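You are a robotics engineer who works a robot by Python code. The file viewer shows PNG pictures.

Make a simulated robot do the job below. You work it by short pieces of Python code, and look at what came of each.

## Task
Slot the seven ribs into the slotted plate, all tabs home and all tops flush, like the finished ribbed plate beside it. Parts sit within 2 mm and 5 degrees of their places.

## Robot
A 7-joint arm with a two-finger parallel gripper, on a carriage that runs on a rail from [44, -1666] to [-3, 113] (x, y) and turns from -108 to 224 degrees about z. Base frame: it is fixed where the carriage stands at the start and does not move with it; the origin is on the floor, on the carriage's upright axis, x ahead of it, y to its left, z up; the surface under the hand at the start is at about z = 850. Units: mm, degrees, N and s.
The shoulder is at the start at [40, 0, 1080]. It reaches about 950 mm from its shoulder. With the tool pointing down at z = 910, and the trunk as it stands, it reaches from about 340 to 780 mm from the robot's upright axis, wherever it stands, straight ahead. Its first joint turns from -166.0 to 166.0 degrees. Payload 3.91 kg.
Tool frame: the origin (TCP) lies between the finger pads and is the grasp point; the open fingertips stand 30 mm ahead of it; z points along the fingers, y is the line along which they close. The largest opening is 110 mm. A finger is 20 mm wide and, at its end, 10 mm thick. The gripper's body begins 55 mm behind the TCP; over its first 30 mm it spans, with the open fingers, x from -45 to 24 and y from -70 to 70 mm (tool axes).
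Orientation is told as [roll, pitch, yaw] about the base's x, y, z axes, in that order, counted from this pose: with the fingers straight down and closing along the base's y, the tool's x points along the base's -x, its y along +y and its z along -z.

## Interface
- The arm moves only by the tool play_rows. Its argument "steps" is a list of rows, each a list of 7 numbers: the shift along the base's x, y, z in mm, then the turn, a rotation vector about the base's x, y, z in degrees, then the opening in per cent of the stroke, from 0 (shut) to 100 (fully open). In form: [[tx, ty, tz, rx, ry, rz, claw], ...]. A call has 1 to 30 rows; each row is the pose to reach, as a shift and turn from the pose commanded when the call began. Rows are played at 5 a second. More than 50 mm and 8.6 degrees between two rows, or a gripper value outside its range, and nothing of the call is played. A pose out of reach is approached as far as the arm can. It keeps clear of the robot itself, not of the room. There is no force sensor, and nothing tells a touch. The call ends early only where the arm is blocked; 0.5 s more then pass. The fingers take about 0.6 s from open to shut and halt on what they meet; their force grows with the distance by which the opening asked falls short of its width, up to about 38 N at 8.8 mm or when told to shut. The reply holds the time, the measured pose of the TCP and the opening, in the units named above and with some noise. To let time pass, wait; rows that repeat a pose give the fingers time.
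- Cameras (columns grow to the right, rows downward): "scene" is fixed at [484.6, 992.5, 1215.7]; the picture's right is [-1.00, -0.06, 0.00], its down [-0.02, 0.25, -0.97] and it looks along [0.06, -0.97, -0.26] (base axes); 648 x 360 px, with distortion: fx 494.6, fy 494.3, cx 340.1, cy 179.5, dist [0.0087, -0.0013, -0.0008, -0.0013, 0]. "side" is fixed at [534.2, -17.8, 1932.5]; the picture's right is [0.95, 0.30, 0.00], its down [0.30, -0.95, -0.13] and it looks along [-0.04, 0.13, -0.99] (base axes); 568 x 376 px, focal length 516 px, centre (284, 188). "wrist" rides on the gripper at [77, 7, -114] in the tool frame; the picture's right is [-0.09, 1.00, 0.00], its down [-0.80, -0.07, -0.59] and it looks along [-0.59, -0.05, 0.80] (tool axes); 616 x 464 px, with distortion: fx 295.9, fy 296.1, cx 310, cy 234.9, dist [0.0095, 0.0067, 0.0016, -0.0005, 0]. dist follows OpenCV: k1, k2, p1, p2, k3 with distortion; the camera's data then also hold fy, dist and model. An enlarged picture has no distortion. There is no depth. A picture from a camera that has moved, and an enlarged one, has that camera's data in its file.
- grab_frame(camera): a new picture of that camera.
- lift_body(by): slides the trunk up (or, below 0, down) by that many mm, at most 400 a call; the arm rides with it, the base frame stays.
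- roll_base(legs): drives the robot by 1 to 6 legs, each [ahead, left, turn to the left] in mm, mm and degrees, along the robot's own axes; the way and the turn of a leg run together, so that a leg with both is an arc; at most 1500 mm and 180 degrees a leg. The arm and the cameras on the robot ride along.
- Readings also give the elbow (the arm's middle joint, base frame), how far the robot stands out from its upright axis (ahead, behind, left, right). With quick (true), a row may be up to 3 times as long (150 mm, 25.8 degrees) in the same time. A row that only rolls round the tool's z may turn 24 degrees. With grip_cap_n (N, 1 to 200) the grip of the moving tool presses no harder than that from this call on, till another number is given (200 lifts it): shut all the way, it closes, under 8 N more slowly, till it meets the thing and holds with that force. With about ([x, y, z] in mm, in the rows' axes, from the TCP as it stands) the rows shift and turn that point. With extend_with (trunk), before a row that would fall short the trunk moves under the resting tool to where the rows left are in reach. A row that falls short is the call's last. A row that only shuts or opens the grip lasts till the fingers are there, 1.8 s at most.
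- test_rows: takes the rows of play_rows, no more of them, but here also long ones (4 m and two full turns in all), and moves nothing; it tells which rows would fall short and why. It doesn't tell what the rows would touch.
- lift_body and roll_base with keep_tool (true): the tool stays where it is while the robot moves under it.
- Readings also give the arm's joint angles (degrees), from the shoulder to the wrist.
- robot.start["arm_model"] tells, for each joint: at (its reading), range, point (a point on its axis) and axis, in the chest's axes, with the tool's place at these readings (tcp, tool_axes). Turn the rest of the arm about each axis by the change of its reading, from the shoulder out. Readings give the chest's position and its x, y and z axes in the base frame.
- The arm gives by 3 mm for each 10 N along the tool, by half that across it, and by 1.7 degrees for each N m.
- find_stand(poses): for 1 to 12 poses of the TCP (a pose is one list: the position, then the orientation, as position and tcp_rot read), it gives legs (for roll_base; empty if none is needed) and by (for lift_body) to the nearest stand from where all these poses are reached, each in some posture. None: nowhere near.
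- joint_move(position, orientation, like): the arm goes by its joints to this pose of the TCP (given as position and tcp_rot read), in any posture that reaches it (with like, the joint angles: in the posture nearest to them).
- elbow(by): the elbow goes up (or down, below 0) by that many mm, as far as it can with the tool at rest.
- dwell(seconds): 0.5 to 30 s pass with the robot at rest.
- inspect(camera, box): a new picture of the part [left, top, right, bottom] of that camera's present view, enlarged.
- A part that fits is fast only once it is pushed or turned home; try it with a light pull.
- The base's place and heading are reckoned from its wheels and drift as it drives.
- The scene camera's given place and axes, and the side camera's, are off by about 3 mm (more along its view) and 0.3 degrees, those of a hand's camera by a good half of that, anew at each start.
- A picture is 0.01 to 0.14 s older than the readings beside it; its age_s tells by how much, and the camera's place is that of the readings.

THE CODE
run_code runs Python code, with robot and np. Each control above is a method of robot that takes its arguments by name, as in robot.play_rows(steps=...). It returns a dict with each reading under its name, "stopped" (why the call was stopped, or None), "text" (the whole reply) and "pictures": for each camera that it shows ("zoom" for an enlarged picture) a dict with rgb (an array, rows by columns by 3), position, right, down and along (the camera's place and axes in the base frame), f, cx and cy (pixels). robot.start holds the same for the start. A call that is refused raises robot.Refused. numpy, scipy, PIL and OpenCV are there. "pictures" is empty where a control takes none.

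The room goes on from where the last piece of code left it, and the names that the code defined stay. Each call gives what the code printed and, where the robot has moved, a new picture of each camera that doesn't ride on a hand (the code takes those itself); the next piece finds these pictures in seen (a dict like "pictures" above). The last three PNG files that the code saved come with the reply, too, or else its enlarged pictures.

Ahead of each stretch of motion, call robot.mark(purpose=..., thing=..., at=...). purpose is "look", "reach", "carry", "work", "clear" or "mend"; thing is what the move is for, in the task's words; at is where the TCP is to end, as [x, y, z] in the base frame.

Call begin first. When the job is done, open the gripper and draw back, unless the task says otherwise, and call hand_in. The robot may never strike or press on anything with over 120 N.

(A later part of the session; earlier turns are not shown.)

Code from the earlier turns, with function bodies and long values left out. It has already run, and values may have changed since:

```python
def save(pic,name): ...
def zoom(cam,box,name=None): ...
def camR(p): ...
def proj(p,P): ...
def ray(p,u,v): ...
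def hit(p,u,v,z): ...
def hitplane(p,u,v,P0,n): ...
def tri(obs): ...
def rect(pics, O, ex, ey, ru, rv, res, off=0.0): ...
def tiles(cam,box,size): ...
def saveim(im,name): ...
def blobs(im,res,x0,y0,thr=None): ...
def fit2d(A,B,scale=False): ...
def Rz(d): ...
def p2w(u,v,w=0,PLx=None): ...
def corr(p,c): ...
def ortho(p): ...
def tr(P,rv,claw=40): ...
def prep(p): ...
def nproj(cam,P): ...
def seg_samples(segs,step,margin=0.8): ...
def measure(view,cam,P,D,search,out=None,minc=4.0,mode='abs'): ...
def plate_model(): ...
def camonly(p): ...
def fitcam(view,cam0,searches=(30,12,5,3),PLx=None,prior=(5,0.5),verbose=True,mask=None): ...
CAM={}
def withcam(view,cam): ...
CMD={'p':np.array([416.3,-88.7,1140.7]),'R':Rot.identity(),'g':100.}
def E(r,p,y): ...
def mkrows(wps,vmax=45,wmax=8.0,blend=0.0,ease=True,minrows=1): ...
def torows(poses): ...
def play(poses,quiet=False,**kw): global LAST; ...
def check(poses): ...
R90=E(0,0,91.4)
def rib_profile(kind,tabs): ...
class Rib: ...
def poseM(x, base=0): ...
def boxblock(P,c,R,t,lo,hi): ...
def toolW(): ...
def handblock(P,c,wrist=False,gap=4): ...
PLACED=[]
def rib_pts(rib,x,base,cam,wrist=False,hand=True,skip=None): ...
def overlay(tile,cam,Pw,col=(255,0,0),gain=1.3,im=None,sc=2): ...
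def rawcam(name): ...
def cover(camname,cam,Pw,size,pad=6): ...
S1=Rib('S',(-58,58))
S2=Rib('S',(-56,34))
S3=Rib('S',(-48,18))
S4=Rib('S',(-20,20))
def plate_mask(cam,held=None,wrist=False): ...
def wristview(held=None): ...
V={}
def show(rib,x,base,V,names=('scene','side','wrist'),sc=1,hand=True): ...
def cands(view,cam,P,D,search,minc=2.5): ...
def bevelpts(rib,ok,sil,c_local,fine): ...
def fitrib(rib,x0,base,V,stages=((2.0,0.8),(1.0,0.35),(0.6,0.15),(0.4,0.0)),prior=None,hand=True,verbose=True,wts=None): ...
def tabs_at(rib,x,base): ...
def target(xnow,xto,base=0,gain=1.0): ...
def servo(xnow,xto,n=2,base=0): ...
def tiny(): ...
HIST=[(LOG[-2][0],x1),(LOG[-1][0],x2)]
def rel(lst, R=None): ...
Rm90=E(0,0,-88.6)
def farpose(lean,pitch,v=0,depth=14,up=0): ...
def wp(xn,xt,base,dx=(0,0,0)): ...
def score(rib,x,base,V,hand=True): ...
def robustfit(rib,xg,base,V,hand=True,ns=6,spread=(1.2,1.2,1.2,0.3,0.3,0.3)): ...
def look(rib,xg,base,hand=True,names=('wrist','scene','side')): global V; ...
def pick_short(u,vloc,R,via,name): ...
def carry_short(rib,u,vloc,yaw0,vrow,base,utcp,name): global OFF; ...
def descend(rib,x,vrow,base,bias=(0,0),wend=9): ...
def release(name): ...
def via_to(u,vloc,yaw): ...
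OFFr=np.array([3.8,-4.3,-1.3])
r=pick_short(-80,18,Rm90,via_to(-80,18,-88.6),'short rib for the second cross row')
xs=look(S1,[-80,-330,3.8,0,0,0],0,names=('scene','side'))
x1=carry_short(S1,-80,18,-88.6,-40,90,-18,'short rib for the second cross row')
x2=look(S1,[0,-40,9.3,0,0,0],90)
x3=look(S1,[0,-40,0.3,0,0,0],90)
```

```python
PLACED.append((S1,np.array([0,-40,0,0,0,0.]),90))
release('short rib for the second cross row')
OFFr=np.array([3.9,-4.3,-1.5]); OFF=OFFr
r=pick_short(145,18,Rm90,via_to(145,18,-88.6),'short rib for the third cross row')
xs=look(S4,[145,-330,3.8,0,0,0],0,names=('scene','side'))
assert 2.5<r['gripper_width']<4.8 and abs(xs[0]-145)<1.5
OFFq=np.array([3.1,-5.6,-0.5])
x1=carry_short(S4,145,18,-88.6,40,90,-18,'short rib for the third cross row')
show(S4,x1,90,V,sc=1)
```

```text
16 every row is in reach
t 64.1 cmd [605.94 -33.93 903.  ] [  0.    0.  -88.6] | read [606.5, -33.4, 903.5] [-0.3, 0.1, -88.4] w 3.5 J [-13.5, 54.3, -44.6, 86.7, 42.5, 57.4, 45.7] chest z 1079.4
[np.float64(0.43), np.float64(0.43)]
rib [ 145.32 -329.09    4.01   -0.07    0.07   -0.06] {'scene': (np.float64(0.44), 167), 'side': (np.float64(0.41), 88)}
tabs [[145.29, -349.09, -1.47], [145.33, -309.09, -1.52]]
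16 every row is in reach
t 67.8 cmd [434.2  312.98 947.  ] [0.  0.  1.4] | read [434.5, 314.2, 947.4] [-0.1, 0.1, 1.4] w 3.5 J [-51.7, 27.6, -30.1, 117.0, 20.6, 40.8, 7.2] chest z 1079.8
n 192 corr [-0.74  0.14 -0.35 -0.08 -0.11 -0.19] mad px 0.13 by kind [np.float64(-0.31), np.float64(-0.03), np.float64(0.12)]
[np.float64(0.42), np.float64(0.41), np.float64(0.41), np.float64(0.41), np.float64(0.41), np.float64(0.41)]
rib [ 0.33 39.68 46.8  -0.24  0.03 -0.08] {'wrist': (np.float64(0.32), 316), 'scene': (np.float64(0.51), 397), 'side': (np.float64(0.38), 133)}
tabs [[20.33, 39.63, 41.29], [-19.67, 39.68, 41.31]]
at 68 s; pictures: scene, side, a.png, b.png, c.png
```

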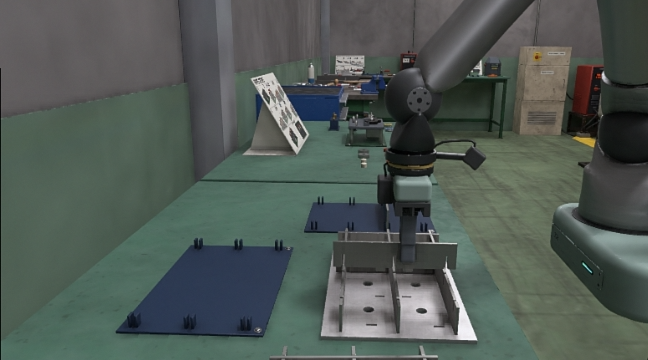

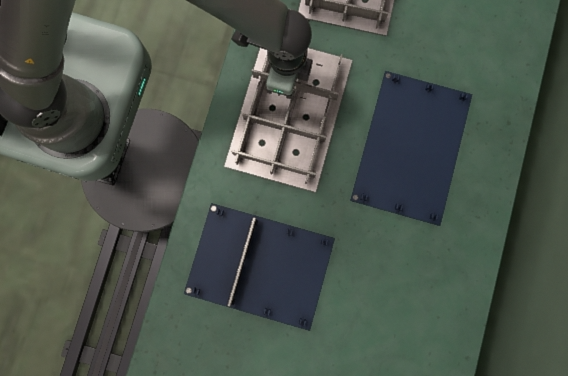

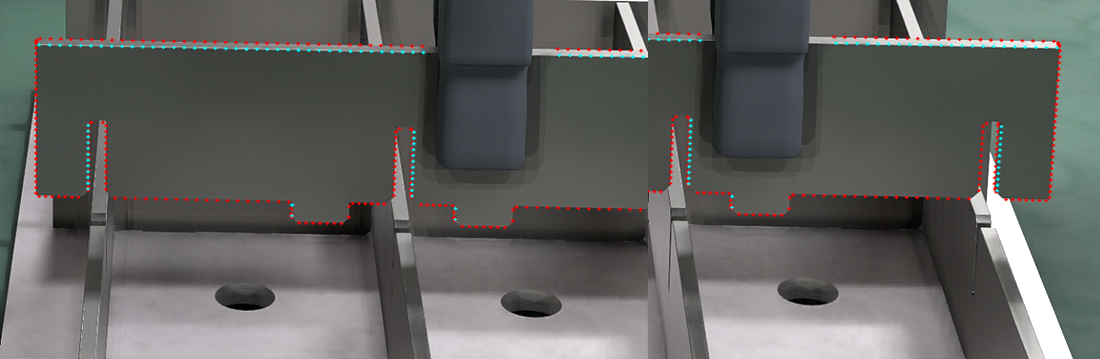

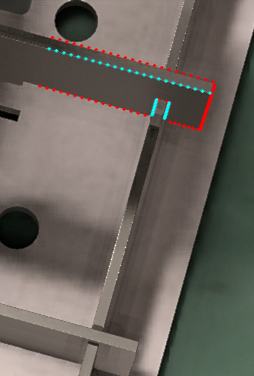

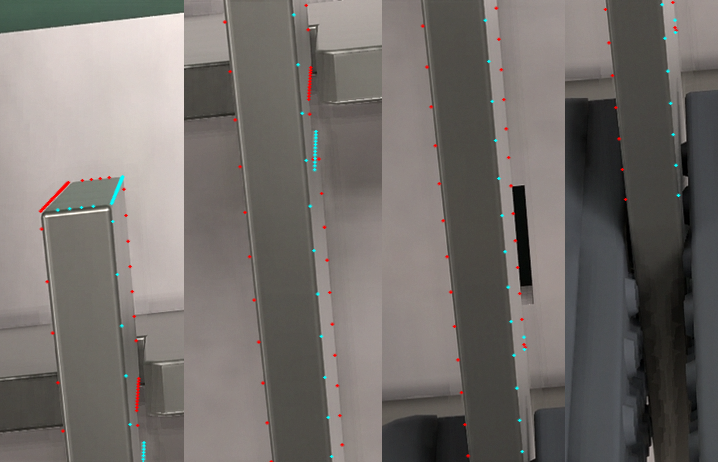

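```python
def home(rib,x,vrow,base,bias=(0,0)):
    ps=[target(x,[bias[0],vrow+bias[1],w,0,0,0],base) for w in (43,35,26,19,13,8,4,0.5,-2.8)]
    return play([(p,R,0) for p,R in ps])
home(S4,x1,40,90,(0,0.3))
x3=look(S4,[0,40,0.3,0,0,0],90); HIST.append((dict(CMD),x3))
show(S4,x3,90,V,names=('scene',),sc=1)
```

```text
t 69.8 cmd [433.83 313.39 897.39] [ 0.24 -0.03  1.48] | read [434.0, 313.4, 898.8] [0.2, 0.0, 1.5] w 3.5 J [-48.0, 32.6, -25.8, 118.1, 24.8, 34.4, 3.6] chest z 1079.9
n 114 corr [-0.65  1.42 -0.76 -0.05 -0.03 -0.16] mad px 0.14 by kind [np.float64(-0.18), np.float64(0.0), np.float64(0.21)]
[np.float64(0.46), np.float64(0.46)]
rib [ 0.04 39.99 -0.08  0.04  0.02 -0.  ] {'wrist': (np.float64(0.3), 226), 'scene': (np.float64(0.62), 211), 'side': (np.float64(0.44), 116)}
tabs [[20.04, 39.99, -5.59], [-19.96, 39.99, -5.58]]
at 70 s; pictures: scene, side, a.png
```

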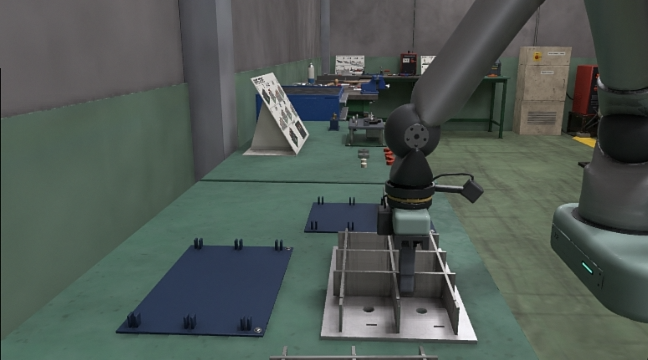

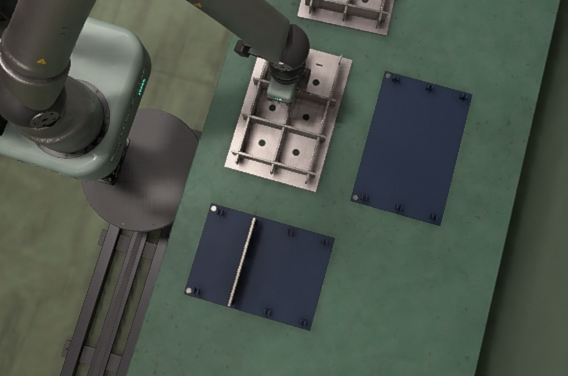

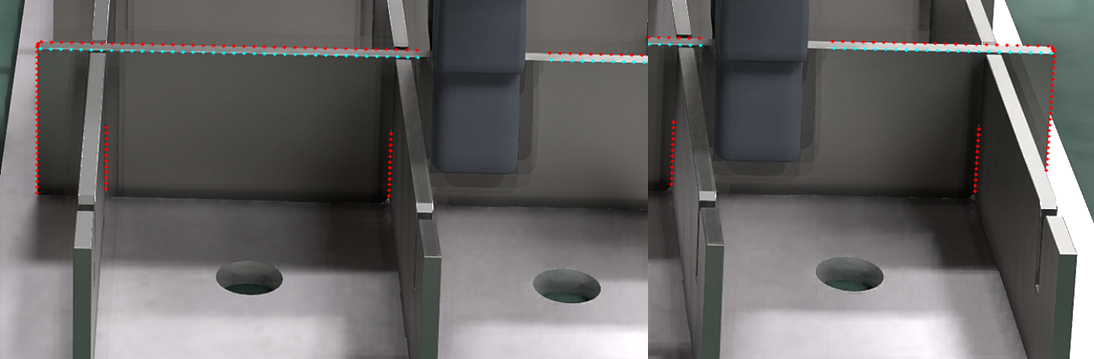

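```python
PLACED.append((S4,np.array([0,40,0,0,0,0.]),90))
release('short rib for the third cross row')
OFFr=np.array([3.9,-4.3,-1.5]); OFF=OFFr
via=via_to(-5,-18,91.4)
tst=mkrows(via+[(p2w(-5,-348,46.5)+OFFr,R90,14)],vmax=42,wmax=8.3)
msg=check(tst); print(msg); assert msg.startswith('every')
r=pick_short(-5,-18,R90,via,'short rib for the last cross row')
xs=look(S2,[-5,-330,3.8,0,0,0],0,names=('scene','side'))
assert 2.5<r['gripper_width']<4.8 and abs(xs[0]+5)<1.5
OFFq=np.array([3.0,-5.2,-0.5])
x1=carry_short(S2,-5,-18,91.4,120,-90,-18,'short rib for the last cross row')
show(S2,x1,-90,V,sc=1)
```

```text
every row is in reach
16 every row is in reach
t 75.0 cmd [456.8  -73.32 903.  ] [ 0.   0.  91.4] | read [457.2, -74.1, 902.2] [0.0, -0.1, 91.6] w 3.8 J [14.1, 31.7, -12.3, 115.1, 11.6, 34.3, -125.6] chest z 1080.2
[np.float64(0.44), np.float64(0.44), np.float64(0.38)]
rib [  -4.89 -329.77    2.2     0.44    0.13   -0.02] {'scene': (np.float64(0.44), 239), 'side': (np.float64(0.44), 119)}
tabs [[-4.92, -385.73, -3.73], [-4.9, -295.73, -3.04]]
16 every row is in reach
t 78.7 cmd [432.28 393.36 947.  ] [0.  0.  1.4] | read [431.4, 392.9, 945.3] [0.2, 0.0, 1.4] w 3.8 J [-55.9, 31.5, -26.2, 109.6, 19.9, 43.3, 17.2] chest z 1080.3
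n 123 corr [-2.41  0.65 -0.09 -0.1  -0.02 -0.19] mad px 0.06 by kind [None, np.float64(-0.01), np.float64(0.11)]
[np.float64(0.48), np.float64(0.48)]
rib [  0.24 119.38  45.3    0.11   0.19  -0.13] {'wrist': (np.float64(0.36), 322), 'scene': (np.float64(0.54), 399), 'side': (np.float64(0.53), 160)}
tabs [[-55.78, 119.52, 39.99], [34.22, 119.32, 39.69]]
at 79 s; pictures: scene, side, a.png, b.png, c.png
```

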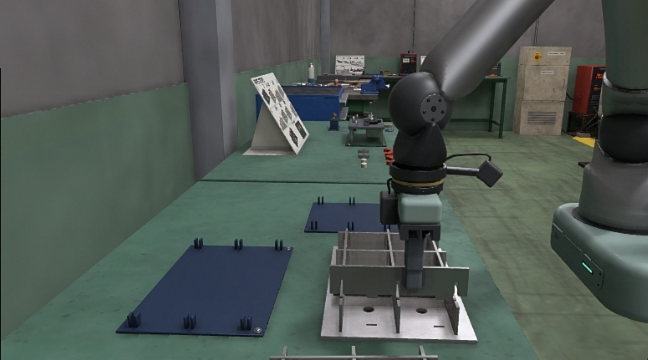

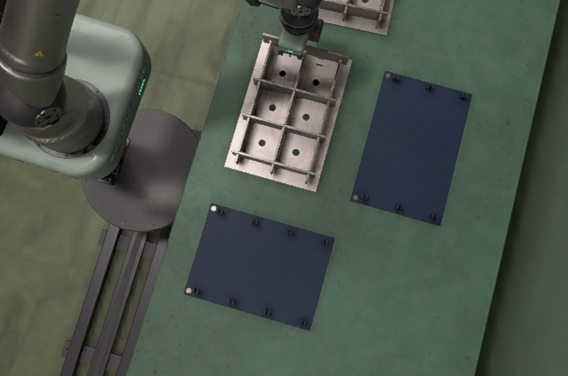

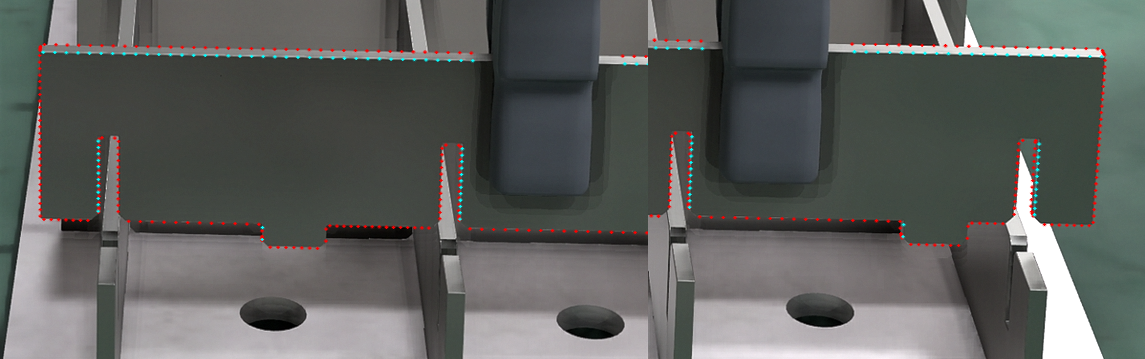

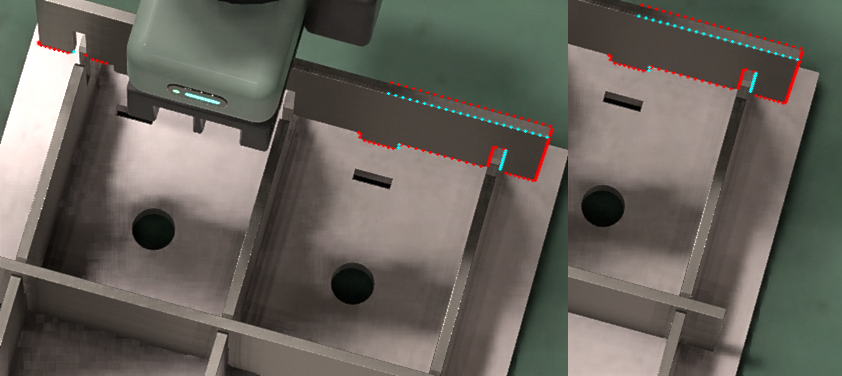

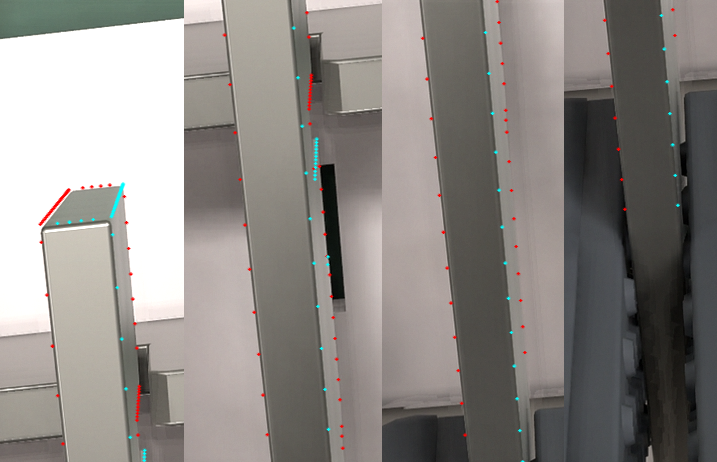

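```python
ps=[target(x1,[-0.45,119.7,w,0,0,0],-90) for w in (42,34,26,19,13,8,3.5,-0.5,-4)]
play([(p,R,0) for p,R in ps])
x3=look(S2,[0,120,0.3,0,0,0],-90); HIST.append((dict(CMD),x3))
show(S2,x3,-90,V,names=('scene',),sc=1)
```

```text
t 80.8 cmd [431.43 393.7  897.63] [-0.11 -0.19  1.53] | read [431.1, 394.2, 898.1] [0.0, -0.1, 1.5] w 3.8 J [-53.8, 36.2, -23.3, 110.4, 22.4, 37.7, 15.3] chest z 1080.8
n 83 corr [-0.54 -0.87  0.28 -0.12  0.07 -0.15] mad px 0.09 by kind [None, np.float64(-0.0), np.float64(0.17)]
[np.float64(0.54), np.float64(0.54)]
rib [  0.18 120.04  -0.09  -0.14   0.01  -0.04] {'wrist': (np.float64(0.37), 224), 'scene': (np.float64(0.71), 216), 'side': (np.float64(0.55), 120)}
tabs [[-55.82, 120.07, -5.58], [34.18, 120.0, -5.6]]
at 81 s; pictures: scene, side, a.png
```

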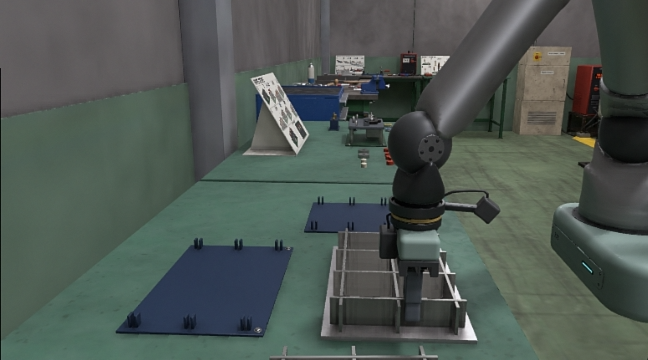

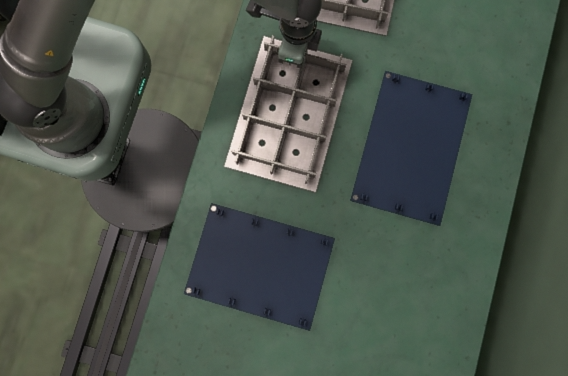

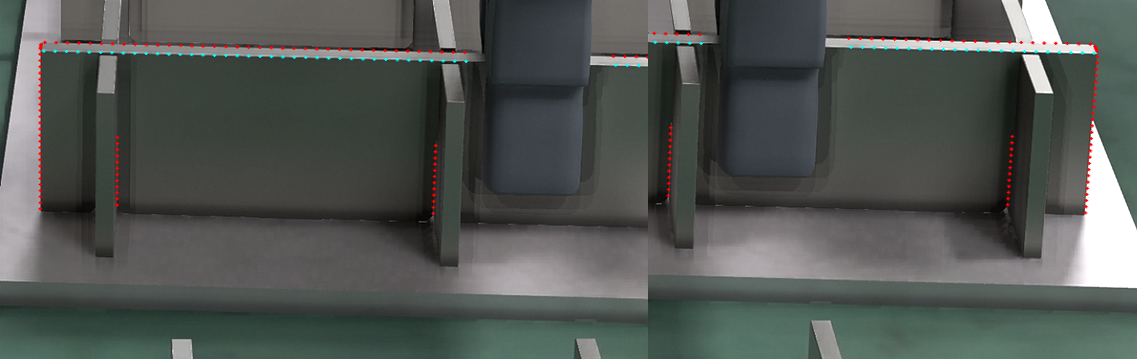

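```python
PLACED.append((S2,np.array([0,120,0,0,0,0.]),-90))
p0=CMD['p'].copy(); pe=p0+[-35,35,185]
robot.mark(purpose='clear',thing='ribbed plate',at=[float(x) for x in pe])
Rc=CMD['R']
play([(p0+[0,0,2],Rc,8),(p0+[0,0,3.5],Rc,18),(p0+[0,0,18],Rc,24),(p0+[0,0,48],Rc,28),(p0+[-8,8,92],Rc,55),(p0+[-20,20,136],Rc,85),(p0+[-30,30,170],Rc,100),(pe,Rc,100)])
TSf=tiles('side',[205,0,405,200],(95,63)); TCf=tiles('scene',[310,215,490,350],(108,60))
for n,T in (('side',TSf),('scene',TCf)):
    fitcam(T,CAM[n],(5,3,3),mask=plate_mask(CAM[n]))
Vf={'side':(TSf,CAM['side']),'scene':(TCf,CAM['scene'])}
for (rb,xx,bb),nm in zip(PLACED,'L1 L2 L3 S3 S1 S4 S2'.split()):
    x=fitrib(rb,xx,bb,Vf,stages=((1.5,0.5),(0.8,0.2),(0.4,0.0)),verbose=False,prior=(xx,np.array([2,2,2,1,1,1.])))
    print(nm,'off place',np.round(x-xx,2),'score',round(score(rb,x,bb,Vf),2))
zoom('scene',[300,215,490,360],'a');zoom('side',[205,0,405,200],'b');
w=robot.grab_frame(camera='wrist')['pictures']['wrist']; save(w,'c.png')
```

```text
t 82.9 cmd [ 396.43  428.7  1082.63] [-0.11 -0.19  1.53] | read [395.7, 431.5, 1082.9] [-0.2, -0.4, 1.6] w 109.5 J [-66.7, 19.0, -30.7, 102.6, 10.6, 61.1, 30.8] chest z 1081.5
n 336 corr [ 0.11  0.16  0.05 -0.01  0.01 -0.  ] mad px 0.1 by kind [None, np.float64(-0.01), np.float64(-0.44)]
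n 105 corr [ 0.15  0.08 -0.14 -0.01  0.01 -0.  ] mad px 0.03 by kind [None, np.float64(-0.0), None]
L1 off place [ 0.13  0.   -0.03 -0.01 -0.25 -0.01] score 0.62
L2 off place [ 0.25  0.02 -0.04 -0.02 -0.21  0.05] score 0.67
L3 off place [ 0.08 -0.   -0.03 -0.01 -0.13  0.  ] score 0.65
S3 off place [ 0.07  0.03 -0.1   0.14  0.   -0.  ] score 0.67
S1 off place [ 0.15 -0.07 -0.16  0.22 -0.   -0.  ] score 0.66
S4 off place [ 0.06  0.17 -0.14  0.18 -0.01 -0.  ] score 0.65
S2 off place [ 0.18  0.13 -0.15  0.1  -0.01 -0.  ] score 0.68
a 2.48 times; it has an f, cx and cy of its own (359, 648, 3) 1224.7 187.8 -88.1
b 1.88 times; it has an f, cx and cy of its own (376, 568, 3) 971.1 244.5 353.4
at 83 s; pictures: scene, side, a.png, b.png, c.png
```

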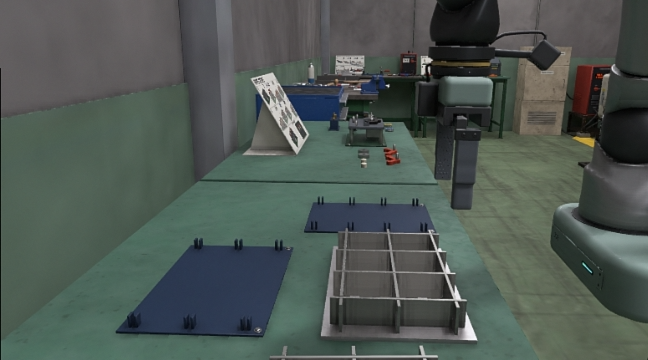

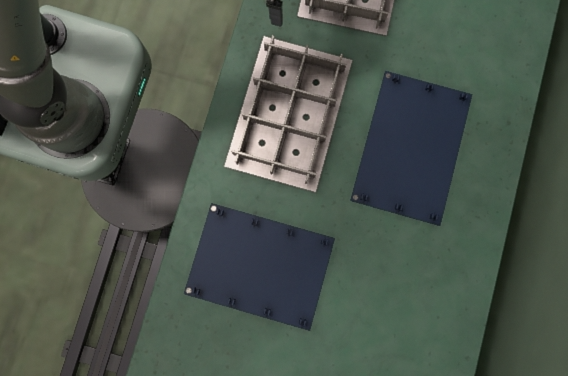

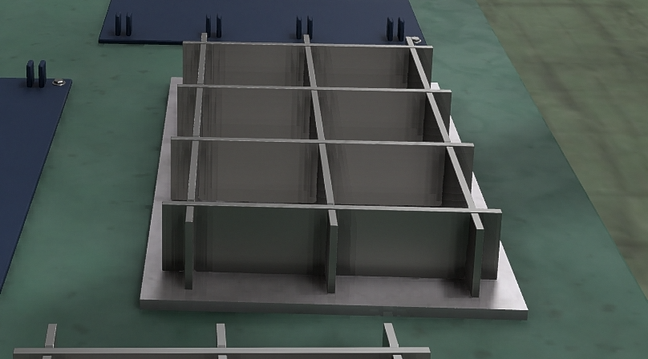

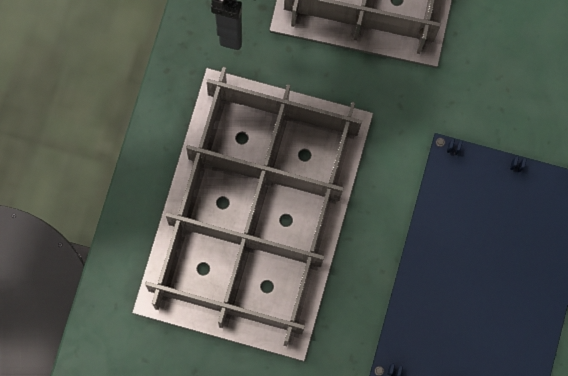

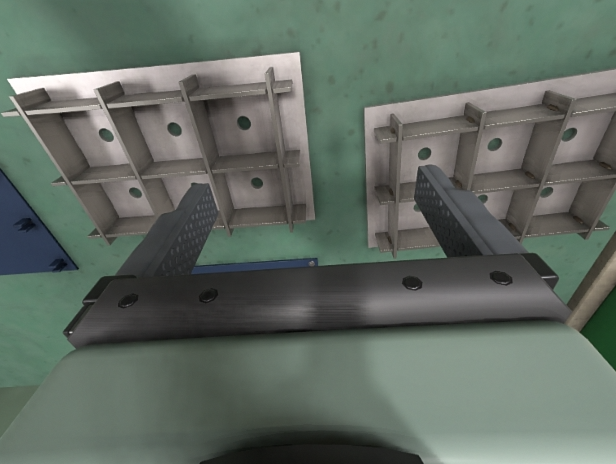

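Request:
hand_in()

```text
Handed in.
```

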